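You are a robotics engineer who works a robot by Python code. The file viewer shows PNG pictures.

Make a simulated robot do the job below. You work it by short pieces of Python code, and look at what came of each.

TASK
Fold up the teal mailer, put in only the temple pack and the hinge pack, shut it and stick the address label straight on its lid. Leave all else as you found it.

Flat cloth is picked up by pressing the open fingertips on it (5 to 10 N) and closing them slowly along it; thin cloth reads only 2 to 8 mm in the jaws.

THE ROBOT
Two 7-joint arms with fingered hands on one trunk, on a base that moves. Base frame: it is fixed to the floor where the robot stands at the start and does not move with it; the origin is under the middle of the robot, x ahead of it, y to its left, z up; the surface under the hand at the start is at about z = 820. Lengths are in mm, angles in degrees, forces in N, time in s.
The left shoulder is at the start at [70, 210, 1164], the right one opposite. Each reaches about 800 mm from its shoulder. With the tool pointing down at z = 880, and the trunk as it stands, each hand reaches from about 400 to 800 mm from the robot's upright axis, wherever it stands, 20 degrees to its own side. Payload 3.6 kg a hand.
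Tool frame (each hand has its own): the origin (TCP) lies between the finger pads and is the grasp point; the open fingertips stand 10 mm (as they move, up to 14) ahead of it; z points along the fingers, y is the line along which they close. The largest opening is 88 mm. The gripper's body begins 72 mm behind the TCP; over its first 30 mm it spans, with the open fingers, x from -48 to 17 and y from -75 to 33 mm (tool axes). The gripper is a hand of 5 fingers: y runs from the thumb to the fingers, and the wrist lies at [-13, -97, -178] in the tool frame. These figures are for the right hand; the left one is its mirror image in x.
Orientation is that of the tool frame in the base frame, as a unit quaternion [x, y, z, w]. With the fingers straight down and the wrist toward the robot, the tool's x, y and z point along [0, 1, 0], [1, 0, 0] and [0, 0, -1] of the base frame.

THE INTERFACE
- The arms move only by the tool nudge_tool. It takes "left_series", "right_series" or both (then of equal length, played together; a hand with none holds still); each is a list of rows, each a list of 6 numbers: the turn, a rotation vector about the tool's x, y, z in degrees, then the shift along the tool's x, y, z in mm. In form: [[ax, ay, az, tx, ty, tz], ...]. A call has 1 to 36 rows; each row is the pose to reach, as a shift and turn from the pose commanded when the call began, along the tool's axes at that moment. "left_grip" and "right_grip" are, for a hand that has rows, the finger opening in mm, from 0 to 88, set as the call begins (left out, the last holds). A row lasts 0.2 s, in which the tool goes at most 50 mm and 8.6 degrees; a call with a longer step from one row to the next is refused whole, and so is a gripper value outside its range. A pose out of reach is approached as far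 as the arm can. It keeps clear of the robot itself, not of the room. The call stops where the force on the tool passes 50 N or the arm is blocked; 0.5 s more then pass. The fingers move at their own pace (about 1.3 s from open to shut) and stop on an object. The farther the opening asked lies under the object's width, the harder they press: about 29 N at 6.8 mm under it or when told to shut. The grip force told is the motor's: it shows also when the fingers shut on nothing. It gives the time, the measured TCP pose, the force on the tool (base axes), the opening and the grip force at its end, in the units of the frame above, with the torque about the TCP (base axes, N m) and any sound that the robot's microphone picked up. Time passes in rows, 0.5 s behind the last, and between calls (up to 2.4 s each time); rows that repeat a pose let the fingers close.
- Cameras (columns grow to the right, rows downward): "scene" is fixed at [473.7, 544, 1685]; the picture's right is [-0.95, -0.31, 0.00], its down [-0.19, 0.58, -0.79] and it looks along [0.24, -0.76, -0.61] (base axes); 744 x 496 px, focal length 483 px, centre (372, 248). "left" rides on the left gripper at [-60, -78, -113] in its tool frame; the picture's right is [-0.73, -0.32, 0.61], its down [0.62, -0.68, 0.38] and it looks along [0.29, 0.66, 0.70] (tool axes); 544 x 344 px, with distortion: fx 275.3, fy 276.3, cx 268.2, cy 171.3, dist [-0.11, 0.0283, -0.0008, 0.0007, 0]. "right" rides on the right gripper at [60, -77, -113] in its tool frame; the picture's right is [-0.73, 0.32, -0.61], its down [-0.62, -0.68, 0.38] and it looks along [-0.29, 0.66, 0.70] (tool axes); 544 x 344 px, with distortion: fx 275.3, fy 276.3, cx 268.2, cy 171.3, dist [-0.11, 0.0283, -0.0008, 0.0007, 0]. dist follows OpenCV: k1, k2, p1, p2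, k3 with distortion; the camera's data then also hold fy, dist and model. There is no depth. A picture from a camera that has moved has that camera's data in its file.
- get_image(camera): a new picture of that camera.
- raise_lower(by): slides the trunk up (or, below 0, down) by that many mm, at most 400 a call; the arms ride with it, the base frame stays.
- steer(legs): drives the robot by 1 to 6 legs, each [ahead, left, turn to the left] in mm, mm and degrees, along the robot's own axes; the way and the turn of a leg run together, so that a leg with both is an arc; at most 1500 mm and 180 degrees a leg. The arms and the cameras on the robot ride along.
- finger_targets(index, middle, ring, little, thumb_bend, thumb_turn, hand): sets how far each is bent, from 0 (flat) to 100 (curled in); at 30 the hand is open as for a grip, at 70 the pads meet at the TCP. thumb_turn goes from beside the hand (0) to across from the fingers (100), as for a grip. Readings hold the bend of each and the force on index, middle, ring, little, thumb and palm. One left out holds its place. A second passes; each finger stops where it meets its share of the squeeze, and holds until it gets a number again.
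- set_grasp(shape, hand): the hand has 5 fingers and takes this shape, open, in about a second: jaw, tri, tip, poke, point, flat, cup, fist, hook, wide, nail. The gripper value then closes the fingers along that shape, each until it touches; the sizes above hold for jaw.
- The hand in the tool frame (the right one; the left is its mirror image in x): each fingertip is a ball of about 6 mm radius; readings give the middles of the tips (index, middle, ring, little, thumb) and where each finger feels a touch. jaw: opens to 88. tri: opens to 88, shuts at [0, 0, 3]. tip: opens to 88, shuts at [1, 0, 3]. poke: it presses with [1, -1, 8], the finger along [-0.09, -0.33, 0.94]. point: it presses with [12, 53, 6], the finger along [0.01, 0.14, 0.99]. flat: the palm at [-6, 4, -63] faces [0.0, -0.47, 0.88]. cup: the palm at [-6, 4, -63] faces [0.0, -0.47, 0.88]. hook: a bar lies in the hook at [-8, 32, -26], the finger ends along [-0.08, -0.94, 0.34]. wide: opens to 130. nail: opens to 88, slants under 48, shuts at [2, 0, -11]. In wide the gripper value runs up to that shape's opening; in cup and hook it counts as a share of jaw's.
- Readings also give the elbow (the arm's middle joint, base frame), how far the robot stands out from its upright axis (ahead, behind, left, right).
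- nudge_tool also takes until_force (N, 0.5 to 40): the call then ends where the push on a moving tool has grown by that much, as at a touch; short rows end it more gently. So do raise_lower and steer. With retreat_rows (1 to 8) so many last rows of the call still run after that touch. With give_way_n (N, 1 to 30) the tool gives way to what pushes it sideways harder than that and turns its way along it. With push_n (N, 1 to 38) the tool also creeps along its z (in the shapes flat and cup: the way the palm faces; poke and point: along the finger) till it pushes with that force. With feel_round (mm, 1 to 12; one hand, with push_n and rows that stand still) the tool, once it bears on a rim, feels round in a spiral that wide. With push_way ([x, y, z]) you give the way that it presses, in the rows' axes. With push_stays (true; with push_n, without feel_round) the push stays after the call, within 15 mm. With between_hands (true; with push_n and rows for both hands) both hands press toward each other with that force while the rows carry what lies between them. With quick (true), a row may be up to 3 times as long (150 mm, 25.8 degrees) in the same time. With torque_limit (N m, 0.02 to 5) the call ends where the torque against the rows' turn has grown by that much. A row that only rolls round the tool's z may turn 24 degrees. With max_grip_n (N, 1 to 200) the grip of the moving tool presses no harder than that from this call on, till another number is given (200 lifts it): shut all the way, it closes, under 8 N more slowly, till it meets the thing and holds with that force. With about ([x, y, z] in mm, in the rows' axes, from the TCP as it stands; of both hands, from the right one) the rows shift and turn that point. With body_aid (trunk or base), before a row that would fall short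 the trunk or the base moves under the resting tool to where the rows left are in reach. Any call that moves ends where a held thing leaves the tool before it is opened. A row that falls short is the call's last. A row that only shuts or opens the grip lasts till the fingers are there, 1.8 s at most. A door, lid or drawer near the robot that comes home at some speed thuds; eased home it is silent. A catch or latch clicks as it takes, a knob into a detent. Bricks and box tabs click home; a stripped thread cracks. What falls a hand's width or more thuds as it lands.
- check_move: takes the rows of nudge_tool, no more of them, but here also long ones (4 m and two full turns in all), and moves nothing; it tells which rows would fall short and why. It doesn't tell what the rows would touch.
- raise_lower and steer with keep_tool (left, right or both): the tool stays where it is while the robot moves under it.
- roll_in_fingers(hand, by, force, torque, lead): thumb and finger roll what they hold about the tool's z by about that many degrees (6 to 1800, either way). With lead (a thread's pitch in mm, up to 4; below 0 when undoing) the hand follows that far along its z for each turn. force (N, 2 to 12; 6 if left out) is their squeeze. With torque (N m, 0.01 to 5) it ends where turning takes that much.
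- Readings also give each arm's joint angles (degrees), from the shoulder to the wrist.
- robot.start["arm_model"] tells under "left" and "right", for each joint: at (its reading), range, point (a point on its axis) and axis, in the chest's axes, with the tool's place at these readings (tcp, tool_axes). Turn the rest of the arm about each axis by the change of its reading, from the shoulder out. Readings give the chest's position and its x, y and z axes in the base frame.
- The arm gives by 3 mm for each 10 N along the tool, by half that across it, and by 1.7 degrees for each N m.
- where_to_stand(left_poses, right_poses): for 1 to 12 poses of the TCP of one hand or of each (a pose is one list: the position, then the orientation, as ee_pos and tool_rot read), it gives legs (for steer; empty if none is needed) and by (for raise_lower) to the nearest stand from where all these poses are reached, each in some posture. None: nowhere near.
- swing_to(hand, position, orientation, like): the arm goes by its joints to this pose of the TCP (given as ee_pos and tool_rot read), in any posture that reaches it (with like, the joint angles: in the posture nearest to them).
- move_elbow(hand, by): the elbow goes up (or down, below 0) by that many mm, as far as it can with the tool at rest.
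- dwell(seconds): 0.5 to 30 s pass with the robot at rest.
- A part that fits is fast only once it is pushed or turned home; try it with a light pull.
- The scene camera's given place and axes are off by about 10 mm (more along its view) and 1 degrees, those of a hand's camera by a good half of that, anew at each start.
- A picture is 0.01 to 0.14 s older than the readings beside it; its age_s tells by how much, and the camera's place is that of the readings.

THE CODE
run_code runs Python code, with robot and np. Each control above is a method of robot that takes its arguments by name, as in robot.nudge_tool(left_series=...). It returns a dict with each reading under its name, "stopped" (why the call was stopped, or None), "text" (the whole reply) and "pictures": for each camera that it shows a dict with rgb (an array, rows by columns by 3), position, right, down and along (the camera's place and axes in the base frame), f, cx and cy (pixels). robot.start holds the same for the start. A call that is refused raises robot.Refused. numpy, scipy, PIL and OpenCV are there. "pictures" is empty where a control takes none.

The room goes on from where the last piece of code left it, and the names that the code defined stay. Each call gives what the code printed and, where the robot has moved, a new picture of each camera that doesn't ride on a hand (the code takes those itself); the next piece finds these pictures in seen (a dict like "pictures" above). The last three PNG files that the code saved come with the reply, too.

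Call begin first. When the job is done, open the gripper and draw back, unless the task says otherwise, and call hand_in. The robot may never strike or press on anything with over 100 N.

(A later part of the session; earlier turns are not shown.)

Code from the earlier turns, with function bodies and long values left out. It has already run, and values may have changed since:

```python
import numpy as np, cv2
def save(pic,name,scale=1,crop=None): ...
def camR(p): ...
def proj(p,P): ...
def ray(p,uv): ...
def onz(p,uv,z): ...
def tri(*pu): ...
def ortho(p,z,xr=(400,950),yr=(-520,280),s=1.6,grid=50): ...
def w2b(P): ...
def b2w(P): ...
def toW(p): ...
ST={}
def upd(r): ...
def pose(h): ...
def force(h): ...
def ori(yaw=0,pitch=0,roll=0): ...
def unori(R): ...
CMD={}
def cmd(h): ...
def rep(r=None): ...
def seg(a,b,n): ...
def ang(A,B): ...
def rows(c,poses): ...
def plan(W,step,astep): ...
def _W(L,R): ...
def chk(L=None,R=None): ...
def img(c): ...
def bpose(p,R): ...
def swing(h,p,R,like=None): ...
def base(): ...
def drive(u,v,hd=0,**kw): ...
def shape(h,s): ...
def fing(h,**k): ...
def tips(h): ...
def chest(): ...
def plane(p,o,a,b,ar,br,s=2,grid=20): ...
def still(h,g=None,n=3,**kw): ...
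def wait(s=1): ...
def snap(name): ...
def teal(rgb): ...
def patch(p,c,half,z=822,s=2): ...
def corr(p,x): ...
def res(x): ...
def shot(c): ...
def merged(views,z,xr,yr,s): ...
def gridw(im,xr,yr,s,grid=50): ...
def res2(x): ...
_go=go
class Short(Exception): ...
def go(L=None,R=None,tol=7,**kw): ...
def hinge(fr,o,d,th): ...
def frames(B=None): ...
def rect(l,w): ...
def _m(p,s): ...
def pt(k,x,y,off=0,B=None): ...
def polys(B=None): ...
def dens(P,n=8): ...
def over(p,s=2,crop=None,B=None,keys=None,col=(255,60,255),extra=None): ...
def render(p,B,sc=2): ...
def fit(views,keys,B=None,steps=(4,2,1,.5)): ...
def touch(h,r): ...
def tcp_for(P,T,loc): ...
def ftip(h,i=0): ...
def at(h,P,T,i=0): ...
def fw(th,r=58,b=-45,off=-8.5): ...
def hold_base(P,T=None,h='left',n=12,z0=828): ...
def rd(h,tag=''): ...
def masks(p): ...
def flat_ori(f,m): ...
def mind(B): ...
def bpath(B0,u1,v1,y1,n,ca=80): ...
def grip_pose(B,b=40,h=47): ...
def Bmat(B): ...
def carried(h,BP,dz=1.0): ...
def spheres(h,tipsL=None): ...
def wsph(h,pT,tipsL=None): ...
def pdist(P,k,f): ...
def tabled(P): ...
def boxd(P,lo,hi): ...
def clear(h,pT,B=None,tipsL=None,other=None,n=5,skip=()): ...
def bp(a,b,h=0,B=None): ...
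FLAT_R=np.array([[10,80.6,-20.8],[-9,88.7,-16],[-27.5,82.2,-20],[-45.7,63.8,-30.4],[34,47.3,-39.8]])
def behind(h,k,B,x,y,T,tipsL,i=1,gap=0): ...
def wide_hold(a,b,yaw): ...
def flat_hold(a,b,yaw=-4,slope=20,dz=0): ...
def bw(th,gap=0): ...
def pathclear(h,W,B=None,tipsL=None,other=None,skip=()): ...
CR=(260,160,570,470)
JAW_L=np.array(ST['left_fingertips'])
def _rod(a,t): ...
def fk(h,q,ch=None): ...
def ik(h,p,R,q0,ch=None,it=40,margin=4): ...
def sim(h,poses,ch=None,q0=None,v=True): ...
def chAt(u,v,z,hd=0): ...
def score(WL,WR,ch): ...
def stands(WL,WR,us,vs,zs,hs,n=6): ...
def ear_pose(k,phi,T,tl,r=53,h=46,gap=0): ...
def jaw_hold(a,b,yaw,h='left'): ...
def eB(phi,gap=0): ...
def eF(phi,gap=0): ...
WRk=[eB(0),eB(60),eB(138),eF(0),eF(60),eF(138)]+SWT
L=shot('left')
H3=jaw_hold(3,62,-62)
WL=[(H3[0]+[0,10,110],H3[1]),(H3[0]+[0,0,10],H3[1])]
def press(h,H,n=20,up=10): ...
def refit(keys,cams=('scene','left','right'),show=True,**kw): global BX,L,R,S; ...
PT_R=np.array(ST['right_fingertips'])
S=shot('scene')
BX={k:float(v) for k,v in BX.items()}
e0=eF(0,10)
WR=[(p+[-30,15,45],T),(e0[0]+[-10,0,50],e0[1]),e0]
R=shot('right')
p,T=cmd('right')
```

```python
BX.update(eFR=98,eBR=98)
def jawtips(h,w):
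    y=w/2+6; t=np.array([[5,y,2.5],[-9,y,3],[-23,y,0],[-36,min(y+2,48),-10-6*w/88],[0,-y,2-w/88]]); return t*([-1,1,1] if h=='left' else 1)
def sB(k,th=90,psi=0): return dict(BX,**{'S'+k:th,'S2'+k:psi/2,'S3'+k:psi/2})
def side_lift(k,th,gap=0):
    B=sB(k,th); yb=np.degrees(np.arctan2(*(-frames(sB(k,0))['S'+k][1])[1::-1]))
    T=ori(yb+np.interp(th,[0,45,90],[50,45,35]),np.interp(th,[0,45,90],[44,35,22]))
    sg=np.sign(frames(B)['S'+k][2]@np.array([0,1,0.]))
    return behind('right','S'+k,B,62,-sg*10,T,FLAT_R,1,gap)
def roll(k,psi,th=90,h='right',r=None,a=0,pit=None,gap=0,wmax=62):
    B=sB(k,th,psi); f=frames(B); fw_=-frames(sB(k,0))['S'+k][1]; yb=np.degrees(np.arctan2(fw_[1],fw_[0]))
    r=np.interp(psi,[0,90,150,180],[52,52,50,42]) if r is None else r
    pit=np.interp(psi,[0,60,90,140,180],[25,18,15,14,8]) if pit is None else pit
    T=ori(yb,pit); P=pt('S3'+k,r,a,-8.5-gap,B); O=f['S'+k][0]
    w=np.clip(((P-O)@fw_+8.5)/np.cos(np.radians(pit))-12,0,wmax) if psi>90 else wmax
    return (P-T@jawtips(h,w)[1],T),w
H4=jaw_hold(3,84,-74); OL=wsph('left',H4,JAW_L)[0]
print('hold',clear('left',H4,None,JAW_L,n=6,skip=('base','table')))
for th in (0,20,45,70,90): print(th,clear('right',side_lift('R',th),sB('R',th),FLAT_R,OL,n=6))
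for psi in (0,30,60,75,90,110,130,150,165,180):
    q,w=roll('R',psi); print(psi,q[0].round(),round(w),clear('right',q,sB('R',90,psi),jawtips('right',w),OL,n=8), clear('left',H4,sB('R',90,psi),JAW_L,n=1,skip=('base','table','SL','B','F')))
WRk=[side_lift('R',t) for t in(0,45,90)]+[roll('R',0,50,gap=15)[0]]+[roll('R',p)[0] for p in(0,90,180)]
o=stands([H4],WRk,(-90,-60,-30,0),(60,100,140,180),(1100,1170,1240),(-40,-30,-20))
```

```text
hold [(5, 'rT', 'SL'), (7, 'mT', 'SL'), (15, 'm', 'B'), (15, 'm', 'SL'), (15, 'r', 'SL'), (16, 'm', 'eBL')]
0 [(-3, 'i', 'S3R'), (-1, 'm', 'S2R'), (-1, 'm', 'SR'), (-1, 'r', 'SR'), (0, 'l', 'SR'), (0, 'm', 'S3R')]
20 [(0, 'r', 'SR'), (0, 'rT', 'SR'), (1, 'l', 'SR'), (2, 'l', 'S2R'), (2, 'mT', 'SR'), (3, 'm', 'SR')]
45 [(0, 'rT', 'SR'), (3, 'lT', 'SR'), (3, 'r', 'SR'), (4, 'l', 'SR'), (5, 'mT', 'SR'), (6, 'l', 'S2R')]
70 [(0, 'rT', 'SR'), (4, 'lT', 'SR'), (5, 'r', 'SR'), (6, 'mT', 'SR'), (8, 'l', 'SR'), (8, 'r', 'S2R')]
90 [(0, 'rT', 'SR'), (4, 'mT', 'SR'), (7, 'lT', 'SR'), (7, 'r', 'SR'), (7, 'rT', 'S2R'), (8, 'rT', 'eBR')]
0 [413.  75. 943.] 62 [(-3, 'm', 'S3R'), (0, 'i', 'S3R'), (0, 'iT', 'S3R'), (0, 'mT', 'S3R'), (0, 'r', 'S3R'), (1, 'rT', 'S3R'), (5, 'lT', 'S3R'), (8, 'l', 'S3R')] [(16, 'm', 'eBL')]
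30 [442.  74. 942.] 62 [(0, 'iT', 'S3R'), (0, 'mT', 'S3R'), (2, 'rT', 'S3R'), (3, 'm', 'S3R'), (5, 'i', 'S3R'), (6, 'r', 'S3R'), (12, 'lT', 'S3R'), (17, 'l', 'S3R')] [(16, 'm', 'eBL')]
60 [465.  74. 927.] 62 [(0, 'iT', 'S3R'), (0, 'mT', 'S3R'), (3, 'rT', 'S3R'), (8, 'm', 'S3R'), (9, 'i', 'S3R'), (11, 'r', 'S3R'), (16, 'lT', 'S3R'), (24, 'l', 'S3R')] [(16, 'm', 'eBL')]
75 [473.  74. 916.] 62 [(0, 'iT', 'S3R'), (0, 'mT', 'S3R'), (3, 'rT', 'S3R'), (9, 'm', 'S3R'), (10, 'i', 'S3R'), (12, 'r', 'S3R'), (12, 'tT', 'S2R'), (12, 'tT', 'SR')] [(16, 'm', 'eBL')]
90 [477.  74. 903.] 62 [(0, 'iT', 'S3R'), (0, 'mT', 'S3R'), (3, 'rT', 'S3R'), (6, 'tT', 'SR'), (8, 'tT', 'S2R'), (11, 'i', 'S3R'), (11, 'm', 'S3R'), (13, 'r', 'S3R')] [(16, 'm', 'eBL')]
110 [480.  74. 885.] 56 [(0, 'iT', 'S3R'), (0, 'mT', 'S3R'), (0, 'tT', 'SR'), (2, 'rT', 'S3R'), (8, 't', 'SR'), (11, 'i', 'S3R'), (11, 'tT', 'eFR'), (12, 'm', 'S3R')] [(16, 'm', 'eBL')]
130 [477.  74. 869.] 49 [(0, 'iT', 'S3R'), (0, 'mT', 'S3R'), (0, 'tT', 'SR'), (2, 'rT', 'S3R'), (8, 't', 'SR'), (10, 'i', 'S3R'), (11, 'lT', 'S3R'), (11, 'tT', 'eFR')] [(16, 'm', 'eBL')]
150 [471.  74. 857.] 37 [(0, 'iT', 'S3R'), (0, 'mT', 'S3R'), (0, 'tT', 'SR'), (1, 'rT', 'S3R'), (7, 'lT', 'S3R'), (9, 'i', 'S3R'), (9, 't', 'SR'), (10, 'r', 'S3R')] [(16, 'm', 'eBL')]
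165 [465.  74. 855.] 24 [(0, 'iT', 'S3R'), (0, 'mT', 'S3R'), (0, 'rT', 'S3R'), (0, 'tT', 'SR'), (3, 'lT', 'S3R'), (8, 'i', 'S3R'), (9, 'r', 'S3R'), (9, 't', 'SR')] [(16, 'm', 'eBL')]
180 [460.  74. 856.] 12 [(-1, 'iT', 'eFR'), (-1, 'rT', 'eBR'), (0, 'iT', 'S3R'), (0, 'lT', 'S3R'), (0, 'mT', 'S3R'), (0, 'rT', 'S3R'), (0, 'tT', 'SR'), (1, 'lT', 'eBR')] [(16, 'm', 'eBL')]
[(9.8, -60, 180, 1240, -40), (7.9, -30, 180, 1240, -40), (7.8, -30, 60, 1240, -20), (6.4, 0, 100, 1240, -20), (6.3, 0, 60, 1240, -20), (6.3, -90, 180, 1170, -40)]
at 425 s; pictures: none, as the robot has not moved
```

```python
def side_lift(k,th,gap=0):
    B=sB(k,th); yb=np.degrees(np.arctan2(*(-frames(sB(k,0))['S'+k][1])[1::-1]))
    T=ori(yb+np.interp(th,[0,45,90],[50,45,35]),np.interp(th,[0,45,90],[50,35,22]))
    sg=np.sign(frames(B)['S'+k][2]@np.array([0,1,0.]))
    return behind('right','S'+k,B,62,-sg*10,T,FLAT_R,1,gap)
go(R=([330,-60,920],ori(25,15)),quiet=True)
shape('right','flat'); wait(1.5)
T=side_lift('R',0)[1]
WR=[(tcp_for([400,-90,880],ori(45,35),FLAT_R[1]),ori(45,35)),(tcp_for([394,-70,785],T,FLAT_R[1]),T),side_lift('R',0,28),side_lift('R',0,12)]
pathclear('right',WR); chk(R=WR+[side_lift('R',t) for t in(20,45,70,90)]); sim('right',WR+[side_lift('R',t) for t in(20,45,70,90)]);
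```

```text
right flat [[9.8, 77.4, -17.6], [-9.2, 82.4, -9.1], [-27.4, 73.6, -12.5], [-45.4, 56.3, -23.8], [36.1, 47.1, -40.5]] [3.0, 7.0, 9.0, 15.0, 33.0, 6.0]
path right ((8, 'iT', 'FR'), [332.0, -65.0, 912.0])
every row is in reach
right fingertips at the last pose, as now bent (base frame): [[414.0, -111.0, 885.0], [425.0, -128.0, 879.0], [421.0, -148.0, 885.0], [405.0, -170.0, 889.0], [372.0, -95.0, 890.0]]
[ 349. -129.  816.] [  64.   41. -108.   81.   23.   26.   40.] 0.0 elb [  10. -335. 1087.] wr [ 229. -266.  906.]
[358. -98. 707.] [ 43.  13. -99.  23.  21.  67.  36.] 4.5 elb [  53. -199.  977.] wr [ 234. -254.  753.]
[358.  28. 707.] [ 39.  10. -96.  41.  23.  49.  25.] 0.0 elb [  48. -180.  964.] wr [ 238. -131.  747.]
[358.  28. 723.] [ 40.  14. -96.  49.  23.  44.  24.] 0.0 elb [  43. -200.  970.] wr [ 238. -131.  763.]
[352.  23. 761.] [ 43.  24. -94.  73.  26.  24.  22.] 0.0 elb [  25. -251.  991.] wr [ 229. -126.  824.]
[351.  18. 792.] [ 47.  29. -92.  87.  28.   5.  22.] 0.0 elb [  21. -276. 1011.] wr [ 230. -117.  882.]
[361.  18. 819.] [ 46.  29. -84.  95.  29. -14.  23.] 0.0 elb [  20. -277. 1011.] wr [237. -97. 932.]
[375.  20. 835.] [ 47.  26. -81.  97.  29. -27.  25.] 0.0 elb [  35. -268. 1013.] wr [253. -79. 964.]
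at 432 s; pictures: scene
```

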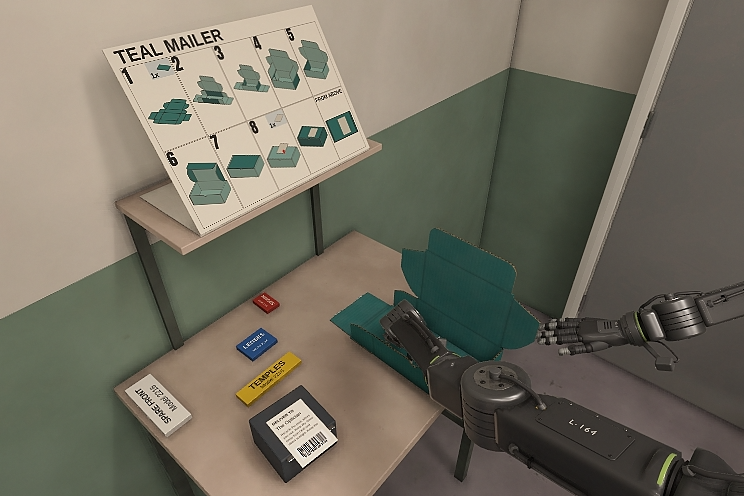

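```python
WR=[(tcp_for([385,-90,880],ori(45,35),FLAT_R[1]),ori(45,35)),(tcp_for([378,-55,790],T,FLAT_R[1]),T),side_lift('R',0,24),side_lift('R',0,12)]
pathclear('right',WR)
go(R=WR,step=20,hold=1); print(tips('right'))
for seq in ((0,10),(20,30),(45,60),(72,82),(87,),(91,)):
    r=go(R=[side_lift('R',t) for t in seq],step=6,astep=4,quiet=True); rd('right',seq[-1])
refit([],('scene','right','left'),SR=90)
```

```text
path right ((9, 'iT', 'FR'), [331.0, -65.0, 912.0])
L p[638.3, 60.4, 830.7] o[-61.6, 1.8, 0.3] F[0.2, 1.1, 20.0] w79.2 ff[0.1, 10.3, 0.1, 0.0, 9.0, 0.1] j[70, 22, -90, 27, 119, -39, -50]
R p[358.0, 27.0, 724.5] o[49.4, 49.6, 0.3] F[0.4, -0.8, 0.1] w0.0 ff[0.0, 0.0, 0.1, 0.0, 0.1, 0.0] j[39, 14, -94, 50, 22, 43, 25]
[[374.6  61.7 799.5]
 [395.2  55.5 798.6]
 [404.   37.3 800. ]
 [404.9  11.8 794. ]
 [333.2  48.  786.2]]
10 F [-0.5 -0.2 -0.8] ff [0.0, 0.0, 1.0, 0.0, 0.0, 0.1] | other [-0.7  0.7 19.3]
30 F [-0.1  0.5 -2.7] ff [0.0, 0.0, 2.8, 0.0, 0.0, 0.0] | other [ 0.9  0.6 19.7]
60 F [-2.3  0.8 -2.5] ff [0.0, 0.0, 2.0, 0.0, 0.0, 0.0] | other [ 0.8 -0.8 17.8]
82 F [-1.6 -0.4 -0.7] ff [0.1, 0.1, 1.6, 0.0, 0.0, 0.1] | other [ 1.3  2.1 20.7]
87 F [-0.8  0.2  0. ] ff [0.1, 0.0, 1.5, 0.0, 0.1, 0.0] | other [ 1.8  2.4 20.7]
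91 F [-1.8  0.6  0.2] ff [0.0, 0.1, 1.4, 0.0, 0.1, 0.0] | other [ 3.   2.1 20.6]
at 450 s; pictures: scene, a.png, l.png, r.png
```

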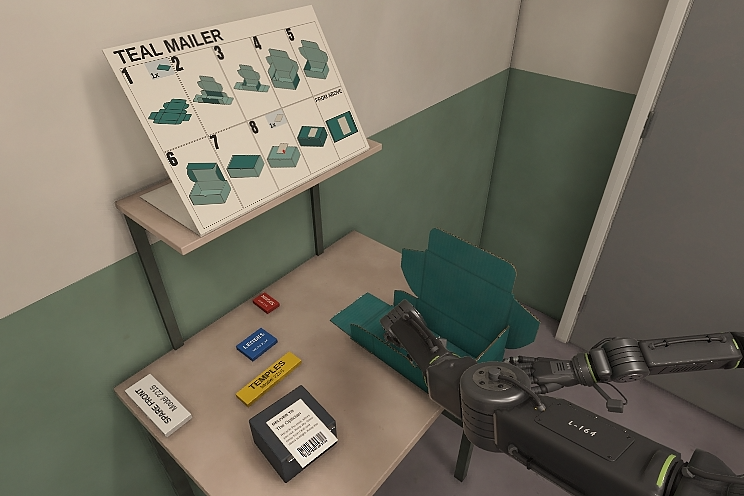

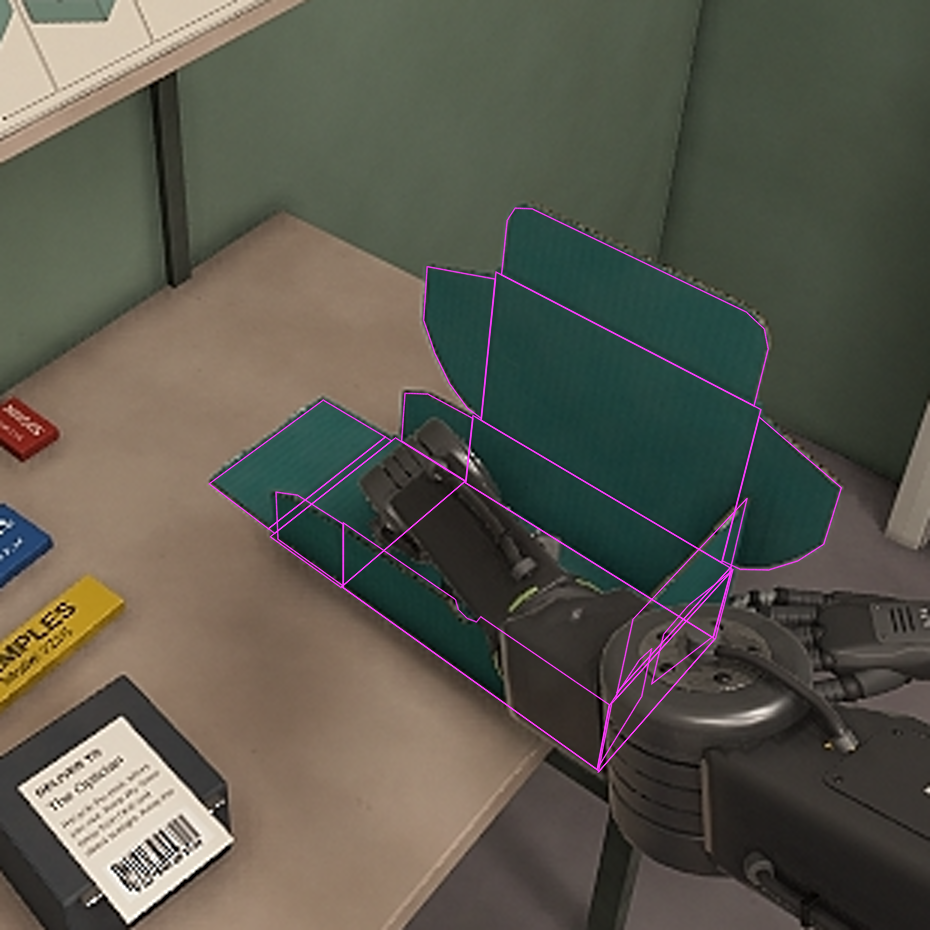

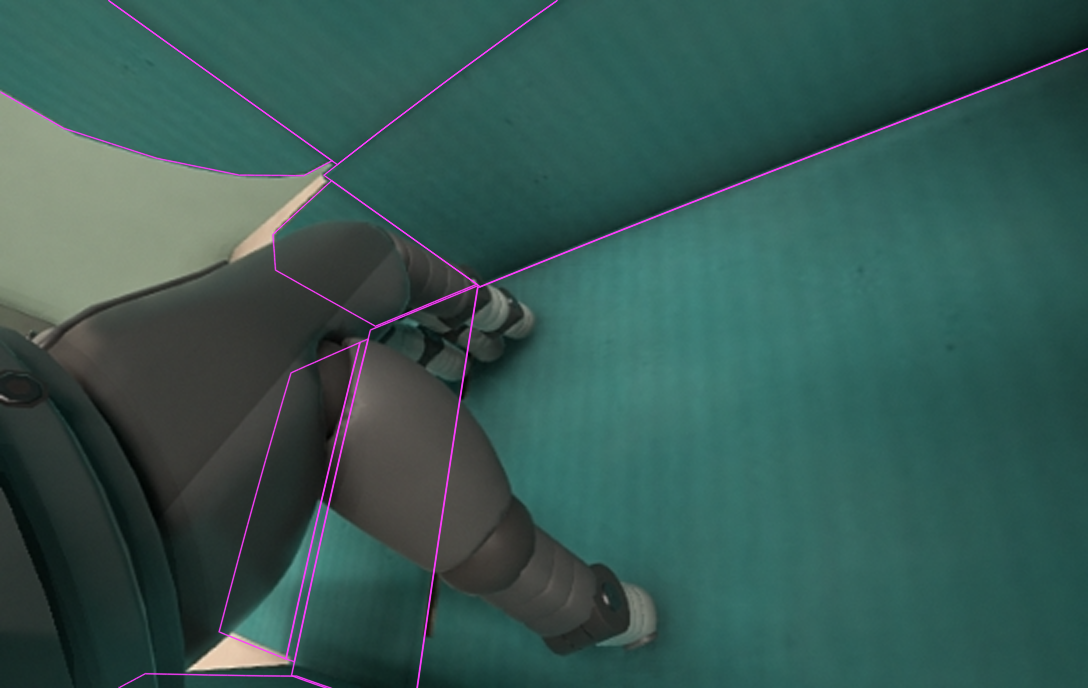

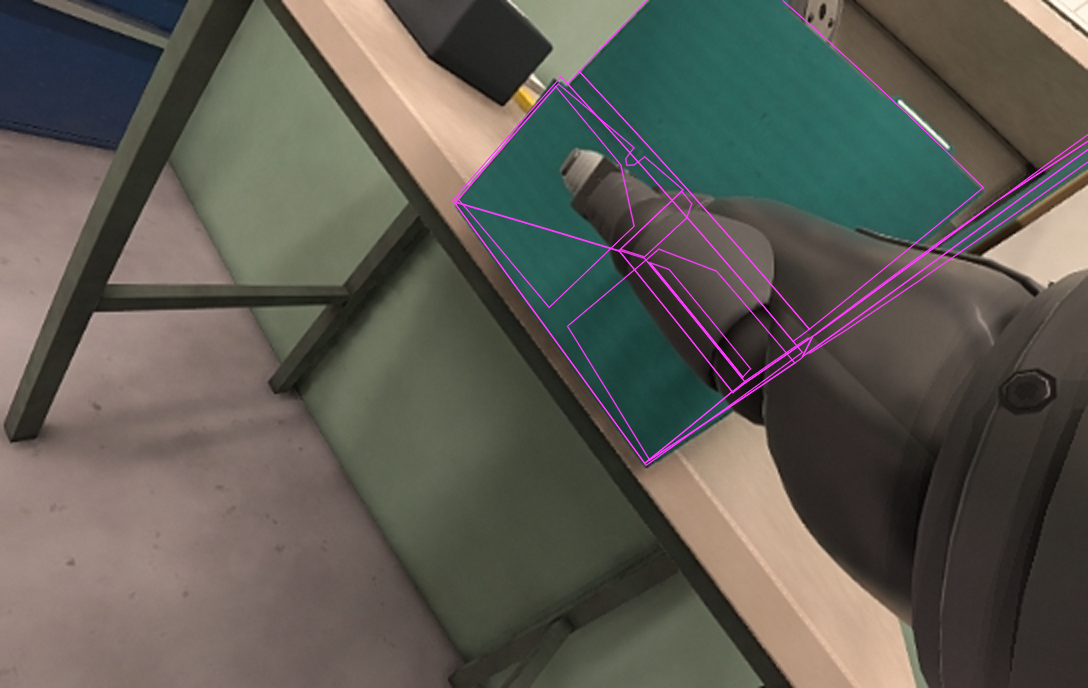

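```python
go(R=[side_lift('R',t) for t in(75,60,45)],step=8,astep=4,quiet=True); rd('right')
p,T=cmd('right'); go(R=(p+[-45,-40,0],T),quiet=True)
p,T=cmd('left'); go(L=(p+[0,0,25],T),step=10,quiet=True)
refit(['SR'],('scene','right'),SR=55)
WRk=[roll('R',0,55,gap=25)[0]]+[roll('R',p)[0] for p in(0,90,180)]
o=stands([H4],WRk,(-90,-60,-30,0,30),(60,100,140,180),(1170,1240,1300),(-35,-25,-15),n=10)
```

```text
F [-0.   0.3 -1.3] ff [0.0, 0.1, 0.1, 0.1, 0.0, 0.1] | other [ 2.2  1.2 22.2]
fit {'SR': 65} 4767
[(9.5, 30, 60, 1240, -15), (9.3, 0, 60, 1240, -15), (8.8, 30, 60, 1300, -15), (8.6, 30, 100, 1240, -25), (8.5, 30, 100, 1240, -15), (8.0, 30, 60, 1240, -25), (7.9, 0, 100, 1240, -25), (7.8, 0, 100, 1240, -15), (7.7, 30, 100, 1300, -15), (7.6, 0, 100, 1300, -25)]
at 459 s; pictures: scene, a.png, r.png
```

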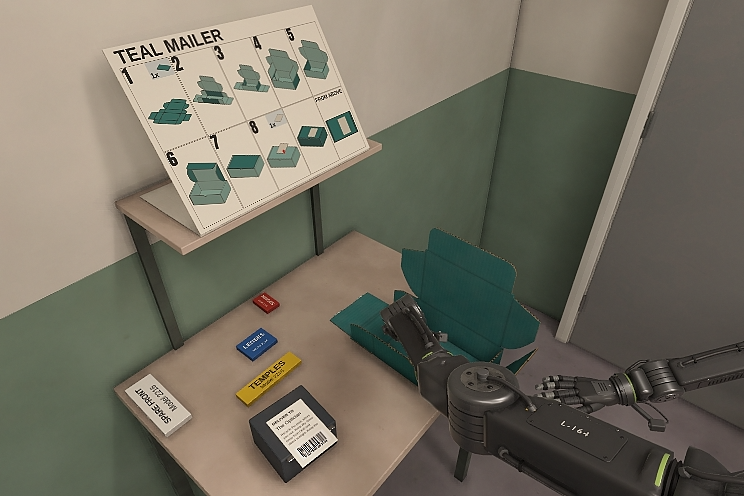

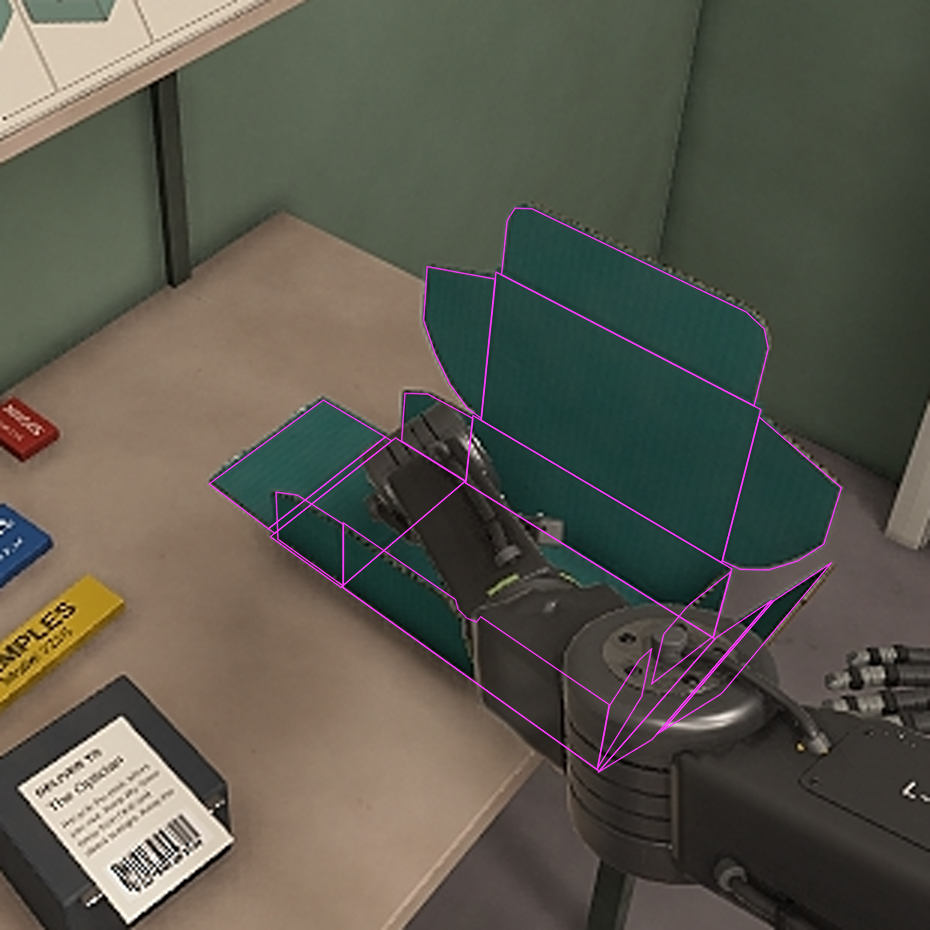

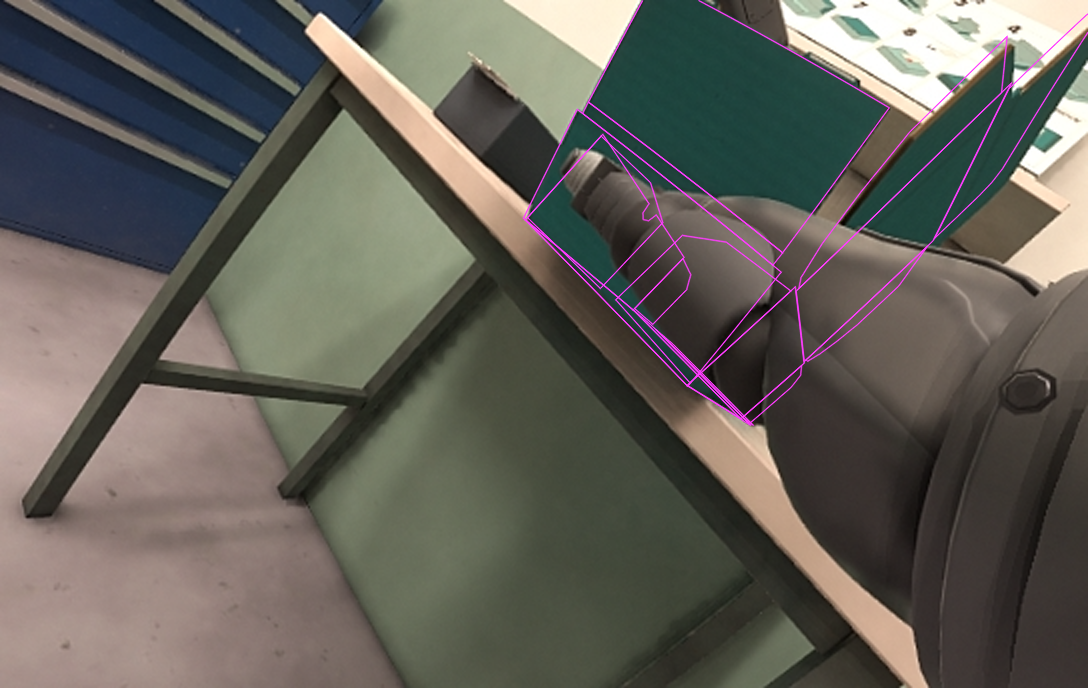

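```python
p,T=cmd('left'); go(L=[(p+[0,5,60],T),(p+[0,40,90],T)],quiet=True)
go(R=([325,-20,880],ori(15,25)),quiet=True)
shape('right','jaw')
r=upd(robot.raise_lower(by=1240-ST['chest position'][2],keep_tool='both')); CMD.clear()
drive(-25,80,-20,keep_tool='both')
refit(['u','v','yaw'],show=False)
H4=jaw_hold(2,82,-74); WL=[(H4[0]+[0,20,110],H4[1]),(H4[0]+[0,0,10],H4[1])]
pathclear('left',WL); q0=roll('R',0,65,gap=18)[0]; WR=[(q0[0]+[-15,0,-10],q0[1]),q0]
pathclear('right',WR,tipsL=jawtips('right',62))
chk(L=WL+[H4]); chk(R=WR+[roll('R',p)[0] for p in(0,45,90,135,180)])
```

```text
right jaw [[5.6, 52.2, 1.1], [-9.2, 50.7, 2.9], [-24.3, 55.7, -2.2], [-37.2, 49.4, -18.4], [6.1, -44.0, 3.5]] [28.0, 29.0, 25.0, 25.0, 33.0, 90.0]
L p[637.5, 102.5, 935.4] o[-61.9, 1.5, 0.1] F[-0.1, -0.1, 0.5] w80.9 ff[0.0, 0.0, 0.0, 0.0, 0.1, 0.0] j[82, 49, -101, 76, 103, -35, -23]
R p[323.6, -21.4, 881.9] o[14.9, 24.9, 0.0] F[0.1, -0.1, -0.9] w83.5 ff[0.1, 0.0, 0.0, 0.0, 0.1, 0.0] j[-2, 26, -51, 128, -13, -49, 31]
base (array([-24.5,  80.7]), -19.9)
fit {'u': 576.0, 'v': 62.5, 'yaw': -91.2} 3718
path left ((10, 'tT', 'base'), [658.0, 59.0, 841.0])
path right ((5, 'm', 'S3R'), [344.0, 76.0, 919.0])
every row is in reach
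left fingertips at the last pose, as now bent (base frame): [[615.0, -263.0, 829.0], [628.0, -266.0, 829.0], [642.0, -269.0, 832.0], [655.0, -269.0, 849.0], [633.0, -166.0, 828.0]]
every row is in reach
right fingertips at the last pose, as now bent (base frame): [[499.0, -137.0, 861.0], [494.0, -150.0, 860.0], [488.0, -163.0, 863.0], [478.0, -172.0, 879.0], [409.0, -99.0, 848.0]]
at 473 s; pictures: scene
```

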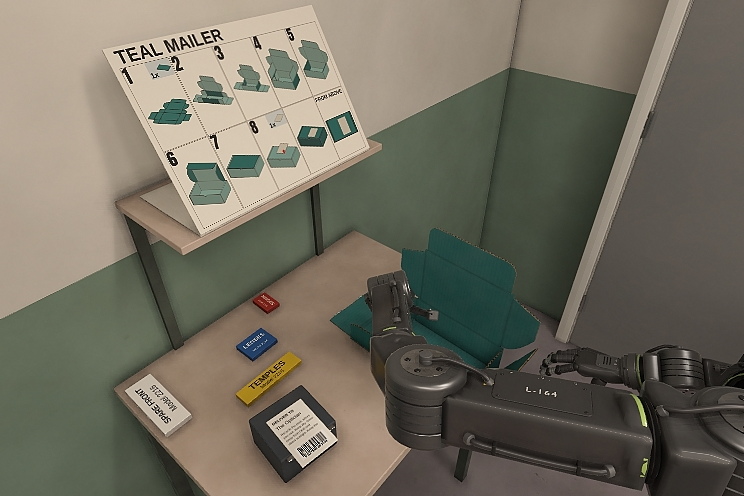

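```python
go(L=WL[0],quiet=True); press('left',H4,20)
r=upd(robot.move_elbow(hand='right',by=120)); CMD.pop('right',None); rep(r)
go(R=WR,rg=62,step=15,hold=2,quiet=True); print(ST['right_fingertips'])
go(R=[roll('R',0,t)[0] for t in(65,75,83,90)],step=6,astep=4,quiet=True); rd('right','up')
for seq in ((10,20),(32,45),(58,70),(80,90)):
    r=go(R=[roll('R',p)[0] for p in seq],step=6,astep=4,quiet=True); rd('right',seq[-1])
print(touch('right',r)); rep()
BX=sB('R',90,90); refit([])
```

```text
STOP: stopped in row 9 (left hand): the force on the tool changed by as much as was asked; the commanded pose now lies on the row's line, as far along as the tool got
L p[661.0, 58.8, 831.8] o[-74.0, 1.4, 0.1] F[-0.0, 0.3, 1.6] w81.0 ff[0.1, 1.6, 0.0, 0.0, 0.4, 0.0] j[65, 27, -88, 38, 121, -43, -64]
R p[323.4, -21.8, 882.0] o[14.9, 24.9, 0.0] F[-0.6, -0.4, -0.4] w83.5 ff[0.0, 0.0, 0.0, 0.0, 0.0, 0.0] j[-2, 26, -51, 128, -13, -49, 31]
L p[660.7, 57.7, 830.1] o[-73.8, 1.7, 0.3] F[-1.8, 4.8, 22.7] w80.3 ff[0.0, 14.1, 0.0, 0.0, 7.9, 0.0] j[65, 25, -86, 35, 121, -44, -66]
R p[322.4, -22.3, 882.8] o[14.8, 25.1, -0.1] F[0.7, 0.6, 0.1] w83.5 ff[0.1, 0.0, 0.0, 0.1, 0.0, 0.0] j[-2, 26, -51, 128, -13, -49, 31]
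L p[660.8, 57.8, 830.2] o[-73.9, 2.0, 0.4] F[-2.9, 5.5, 20.2] w79.6 ff[0.0, 11.7, 0.0, 0.0, 8.9, 0.0] j[65, 26, -86, 35, 121, -44, -66]
R p[321.6, -22.4, 882.7] o[14.8, 25.2, -0.1] F[-0.9, -0.4, 0.3] w83.5 ff[0.0, 0.0, 0.1, 0.0, 0.0, 0.1] j[53, 35, -109, 128, -23, -66, 88]
[[5.3, 36.7, 4.1], [-9.1, 37.3, 2.7], [-23.2, 37.3, 0.2], [-35.3, 38.3, -11.0], [0.8, -38.2, 2.8]]
up F [-0.9 -0.6  0.1] ff [0.1, 0.5, 0.0, 0.0, 0.1, 0.0] | other [-2.2  3.7 20. ]
20 F [-2.  -0.4  0. ] ff [0.6, 0.8, 0.0, 0.0, 0.1, 0.0] | other [-2.3  2.9 19.7]
45 F [-1.6  0.5  0.7] ff [2.3, 0.0, 0.1, 0.1, 0.1, 0.0] | other [-2.8  2.6 18.7]
70 F [0.1 0.  1.4] ff [0.1, 1.5, 0.0, 0.0, 0.0, 0.0] | other [-2.2  2.5 19.6]
90 F [1.5 0.  1.9] ff [0.1, 2.0, 0.1, 0.1, 0.0, 0.0] | other [-3.4  3.4 20.9]
right_touch: [-, [-8.2, 39.2, 10.4], -, -, -]
L p[661.0, 57.4, 830.4] o[-74.0, 2.1, 0.3] F[-3.4, 3.4, 20.9] w79.3 ff[0.0, 11.7, 0.1, 0.0, 8.5, 0.0] j[65, 26, -86, 36, 121, -43, -66]
R p[477.8, 72.8, 901.9] o[-1.2, 15.1, -0.0] F[1.5, 0.0, 1.9] w64.6 ff[0.1, 2.0, 0.1, 0.1, 0.0, 0.0] j[37, -1, -71, 91, -7, -75, 58]
at 500 s; pictures: scene, a.png, l.png, r.png
```

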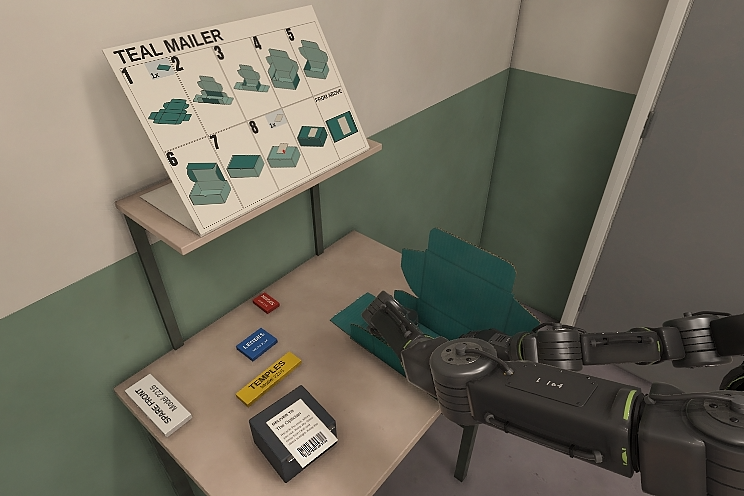

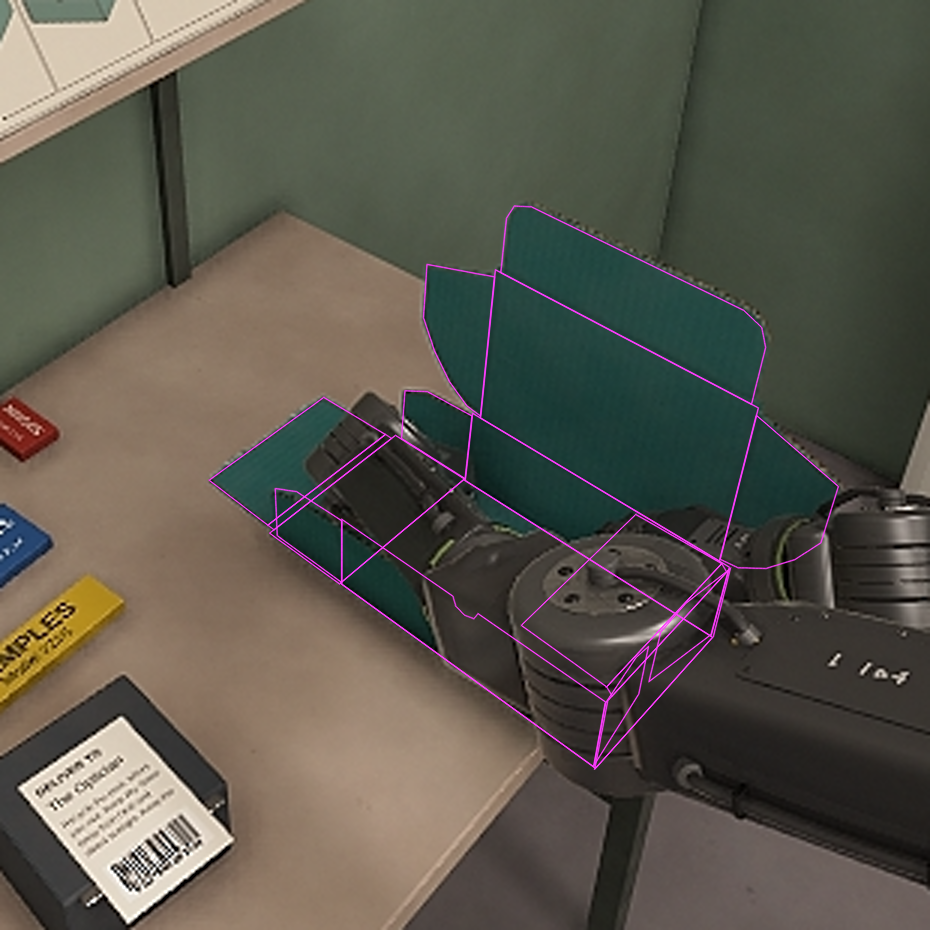

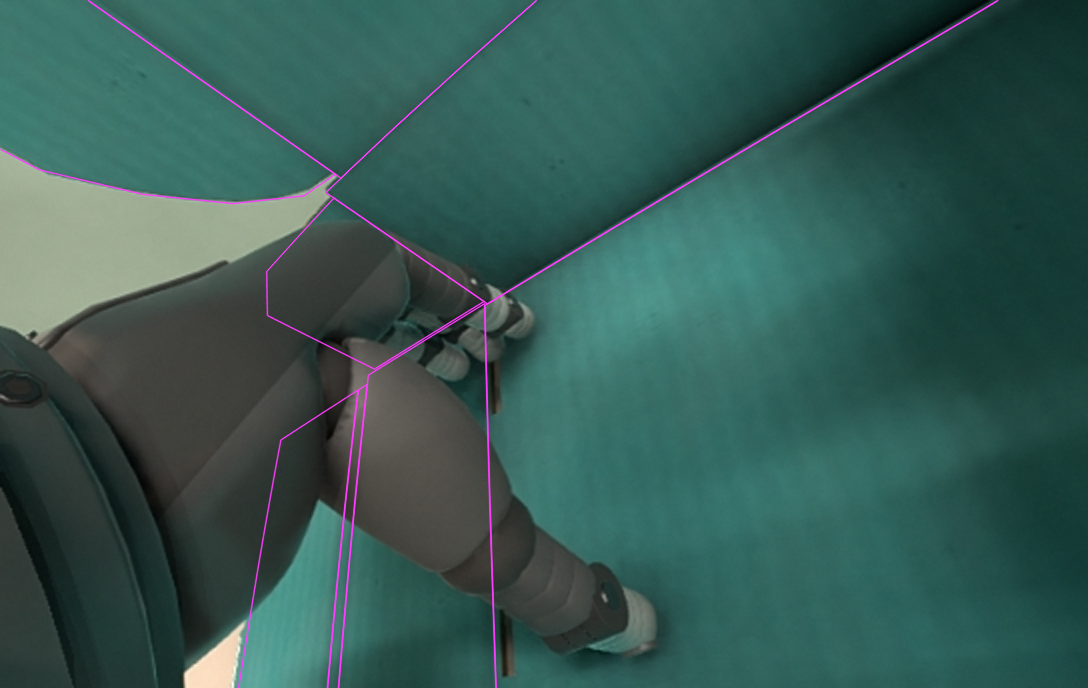

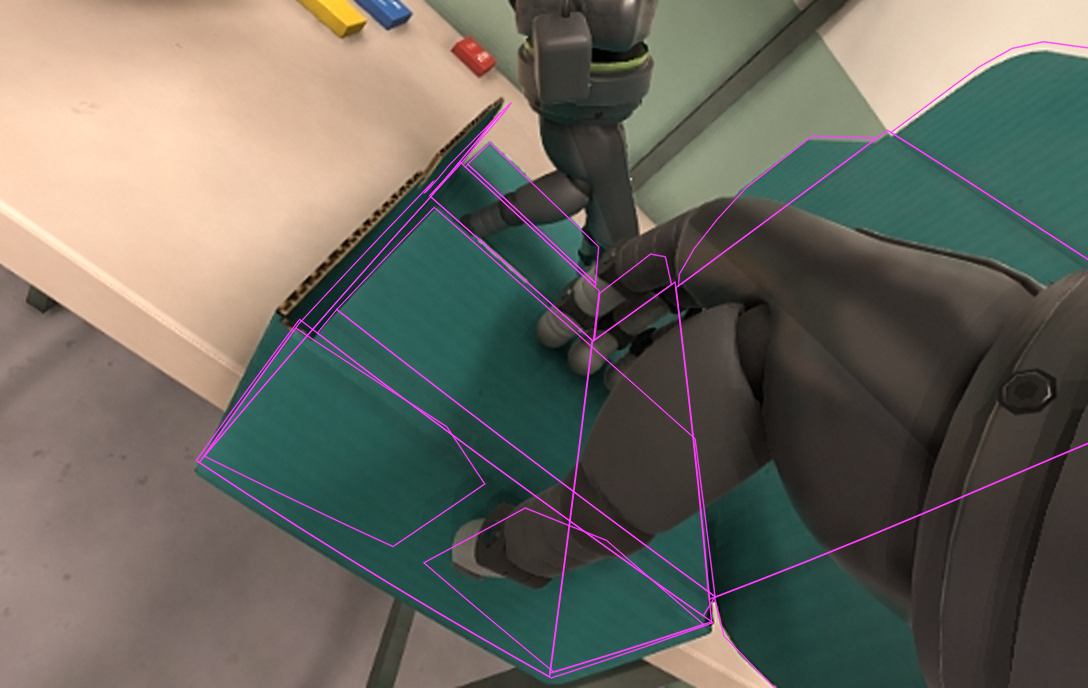

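```python
def snd(r):
    return [l for l in r['text'].split('\n') if any(k in l.lower() for k in('sound','click','heard','thud','crack'))]
wl=62
for psi in (100,112,125,138,148,157,165):
    q,w=roll('R',psi); g=None
    if abs(w-wl)>=3.2: g=wl=float(w)
    r=go(R=q,rg=g,step=5,astep=4,quiet=True); rd('right',(psi,round(wl),ST['right_gripper_width'])); print('   ',snd(r))
    if np.linalg.norm(force('right'))>12: break
rep(); print(tips('right'))
BX=sB('R',90,psi); refit([],('scene','right'))
```

```text
(100, 56, 58.9) F [ 0.  -0.3  1.2] ff [0.0, 1.5, 0.1, 0.1, 0.0, 0.0] | other [ 1.7  1.5 18.7]
    []
(112, 56, 58.3) F [0.6 0.4 1.1] ff [0.1, 1.4, 0.0, 0.1, 0.1, 0.1] | other [ 1.8  1.8 19.5]
    []
(125, 51, 46.7) F [-1.1  2.7  4.6] ff [1.1, 1.1, 0.4, 0.0, 3.3, 0.0] | other [ 3.2  2.9 18.7]
    []
(138, 45, 41.8) F [-0.1  0.7  3.2] ff [1.1, 0.6, 0.5, 0.0, 1.4, 0.1] | other [ 2.9  1.2 21.1]
    []
(148, 38, 34.8) F [-1.6  0.3  2.2] ff [1.8, 1.1, 0.1, 0.0, 4.8, 0.0] | other [ 1.5  2.1 20.2]
    []
(157, 31, 27.0) F [-3.7 -0.6  1.1] ff [1.5, 0.7, 0.1, 0.1, 6.1, 0.0] | other [ 1.3  2.8 19.6]
    []
(165, 24, 22.0) F [ 1.5 -1.4  2.2] ff [6.3, 3.9, 1.0, 0.6, 9.9, 0.0] | other [ 2.5  1.8 20.7]
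    []
L p[661.8, 57.4, 830.4] o[-73.9, 1.9, 0.4] F[2.5, 1.8, 20.7] w79.0 ff[0.0, 11.2, 0.1, 0.0, 10.2, 0.0] j[65, 25, -86, 35, 121, -44, -66]
R p[468.4, 73.0, 852.9] o[-1.0, 10.4, 0.1] F[1.5, -1.4, 2.2] w22.0 ff[6.3, 3.9, 1.0, 0.6, 9.9, 0.0] j[38, -1, -75, 86, -4, -71, 62]
[[485.9  77.7 853.3]
 [485.4  63.2 853.3]
 [484.7  50.  856. ]
 [482.   36.6 867.3]
 [453.1  73.4 848.9]]
at 513 s; pictures: scene, a.png, r.png
```

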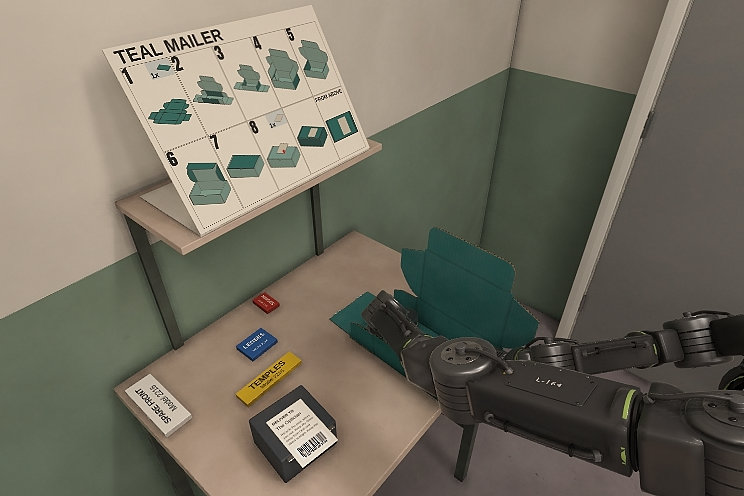

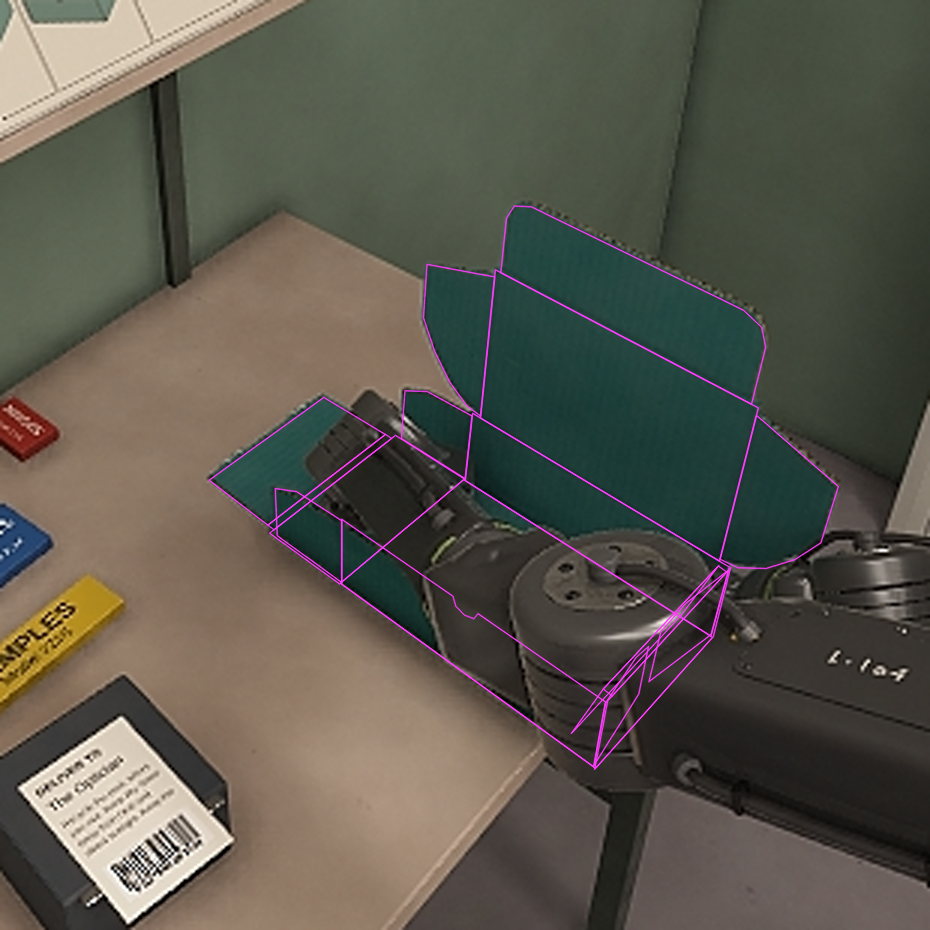

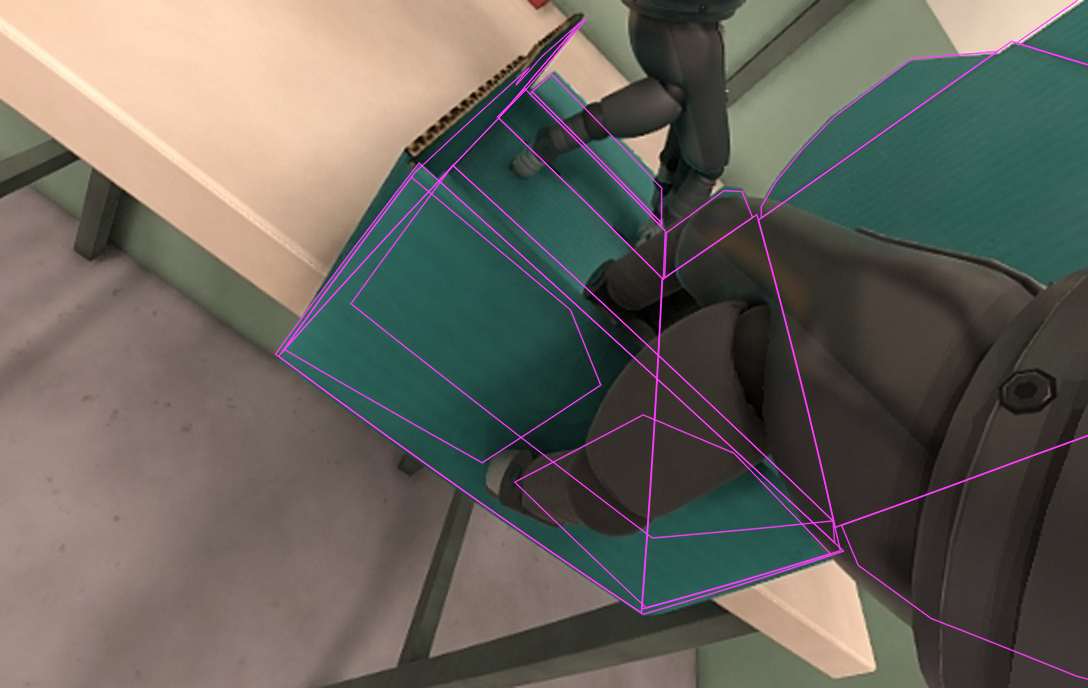

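```python
for psi,g,du in ((172,18,0),(180,12,0),(180,8,-1),(180,3,-2)):
    q,w=roll('R',psi,r=np.interp(psi,[165,180],[46,44]))
    r=go(R=(q[0]+[du,0,0],q[1]),rg=g,step=3,astep=4,hold=1,quiet=True); rd('right',(psi,g,ST['right_gripper_width'])); print('   ',snd(r),tips('right')[[0,4]].round(1).tolist())
    if np.linalg.norm(force('right'))>12: break
print(r['text'])
```

```text
(172, 18, 19.3) F [ 3.3 -1.   3.8] ff [11.6, 5.6, 4.0, 1.0, 18.7, 0.0] | other [ 1.8  0.4 19. ]
    [] [[482.6, 77.9, 850.7], [453.2, 73.3, 848.4]]
(180, 12, 15.7) F [ 6.2 -1.3  1.4] ff [13.3, 6.2, 3.5, 1.8, 18.4, 0.0] | other [ 1.7  1.8 21.1]
    [] [[479.7, 77.4, 850.8], [454.4, 74.1, 849.0]]
(180, 8, 15.1) F [4.5 0.  2.8] ff [15.4, 7.5, 3.2, 2.1, 22.6, 0.1] | other [ 2.1  0.2 20.5]
    [] [[478.9, 75.9, 852.6], [454.6, 71.5, 850.5]]
(180, 3, 13.9) F [6.9 1.1 2.9] ff [15.5, 7.4, 3.3, 2.8, 20.8, 0.0] | other [ 1.4 -0.  20.3]
    [] [[476.9, 75.9, 851.1], [454.3, 71.9, 849.5]]
time: 519.8
left_ee_pos: [627.9, -216.3, 830.3]
left_tool_rot: [0.997, -0.071, 0.001, 0.016]
left_force: [1.3, -0.6, 20.3]
left_still pressing with: 20
left_moment: [0.03, -0.02, -0.19]
left_gripper_width: 78.4
left_finger_force: 0.0
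left_shape: jaw
left_bend: [31.0, 30.0, 30.0, 29.0, 38.0, 97.0]
left_finger forces: [0.0, 10.3, 0.0, 0.0, 10.3, 0.0]
left_fingertips: [[-4.8, 48.2, 3.0], [9.5, 50.1, 2.8], [23.0, 50.5, -0.5], [35.5, 49.2, -17.4], [-0.1, -50.3, 0.3]]
left_touch: [-, [6.7, 53.4, 9.6], -, -, [-2.8, -56.3, 5.8]]
left_joint angles: [65.3, 26.1, -86.8, 35.9, 121.3, -44.0, -66.4]
left_elbow: [471.3, 87.4, 1121.0]
right_ee_pos: [452.3, -122.8, 851.8]
right_tool_rot: [0.841, 0.537, 0.038, 0.058]
right_force: [6.7, -1.8, 2.9]
right_moment: [-0.06, -0.01, 0.22]
right_gripper_width: 13.9
right_finger_force: 29.4
right_shape: jaw
right_bend: [64.0, 64.0, 63.0, 65.0, 64.0, 100.0]
right_finger forces: [15.5, 7.4, 3.3, 2.8, 20.8, 0.0]
right_fingertips: [[4.3, 13.5, 2.6], [-9.4, 13.6, 2.7], [-23.4, 13.6, 0.0], [-37.4, 13.0, -11.5], [0.0, -9.1, 1.1]]
right_touch: [[4.4, 10.1, 3.2], [-8.7, 9.1, 2.8], [-23.6, 10.2, 0.3], [-35.9, 10.2, -11.3], [-0.1, -5.6, 0.8]]
right_joint angles: [38.6, -0.8, -75.7, 86.6, -1.6, -73.4, 61.8]
right_elbow: [81.4, -229.2, 1003.3]
right joints allow a turn about the tool's z of: [10.0, -130.0]
trunk travel left (down, up): [-774.0, 166.0]
robot x, y, heading: [10.5, 83.8, -43.9]
stands out: [718.0, 267.0, 387.0, 267.0]
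chest position: [13.5, 83.1, 1239.3]
chest axes: [[0.7222, -0.6917, -0.001], [0.6917, 0.7222, -0.0008], [0.0013, -0.0001, 1.0]]
at 520 s; pictures: scene
```

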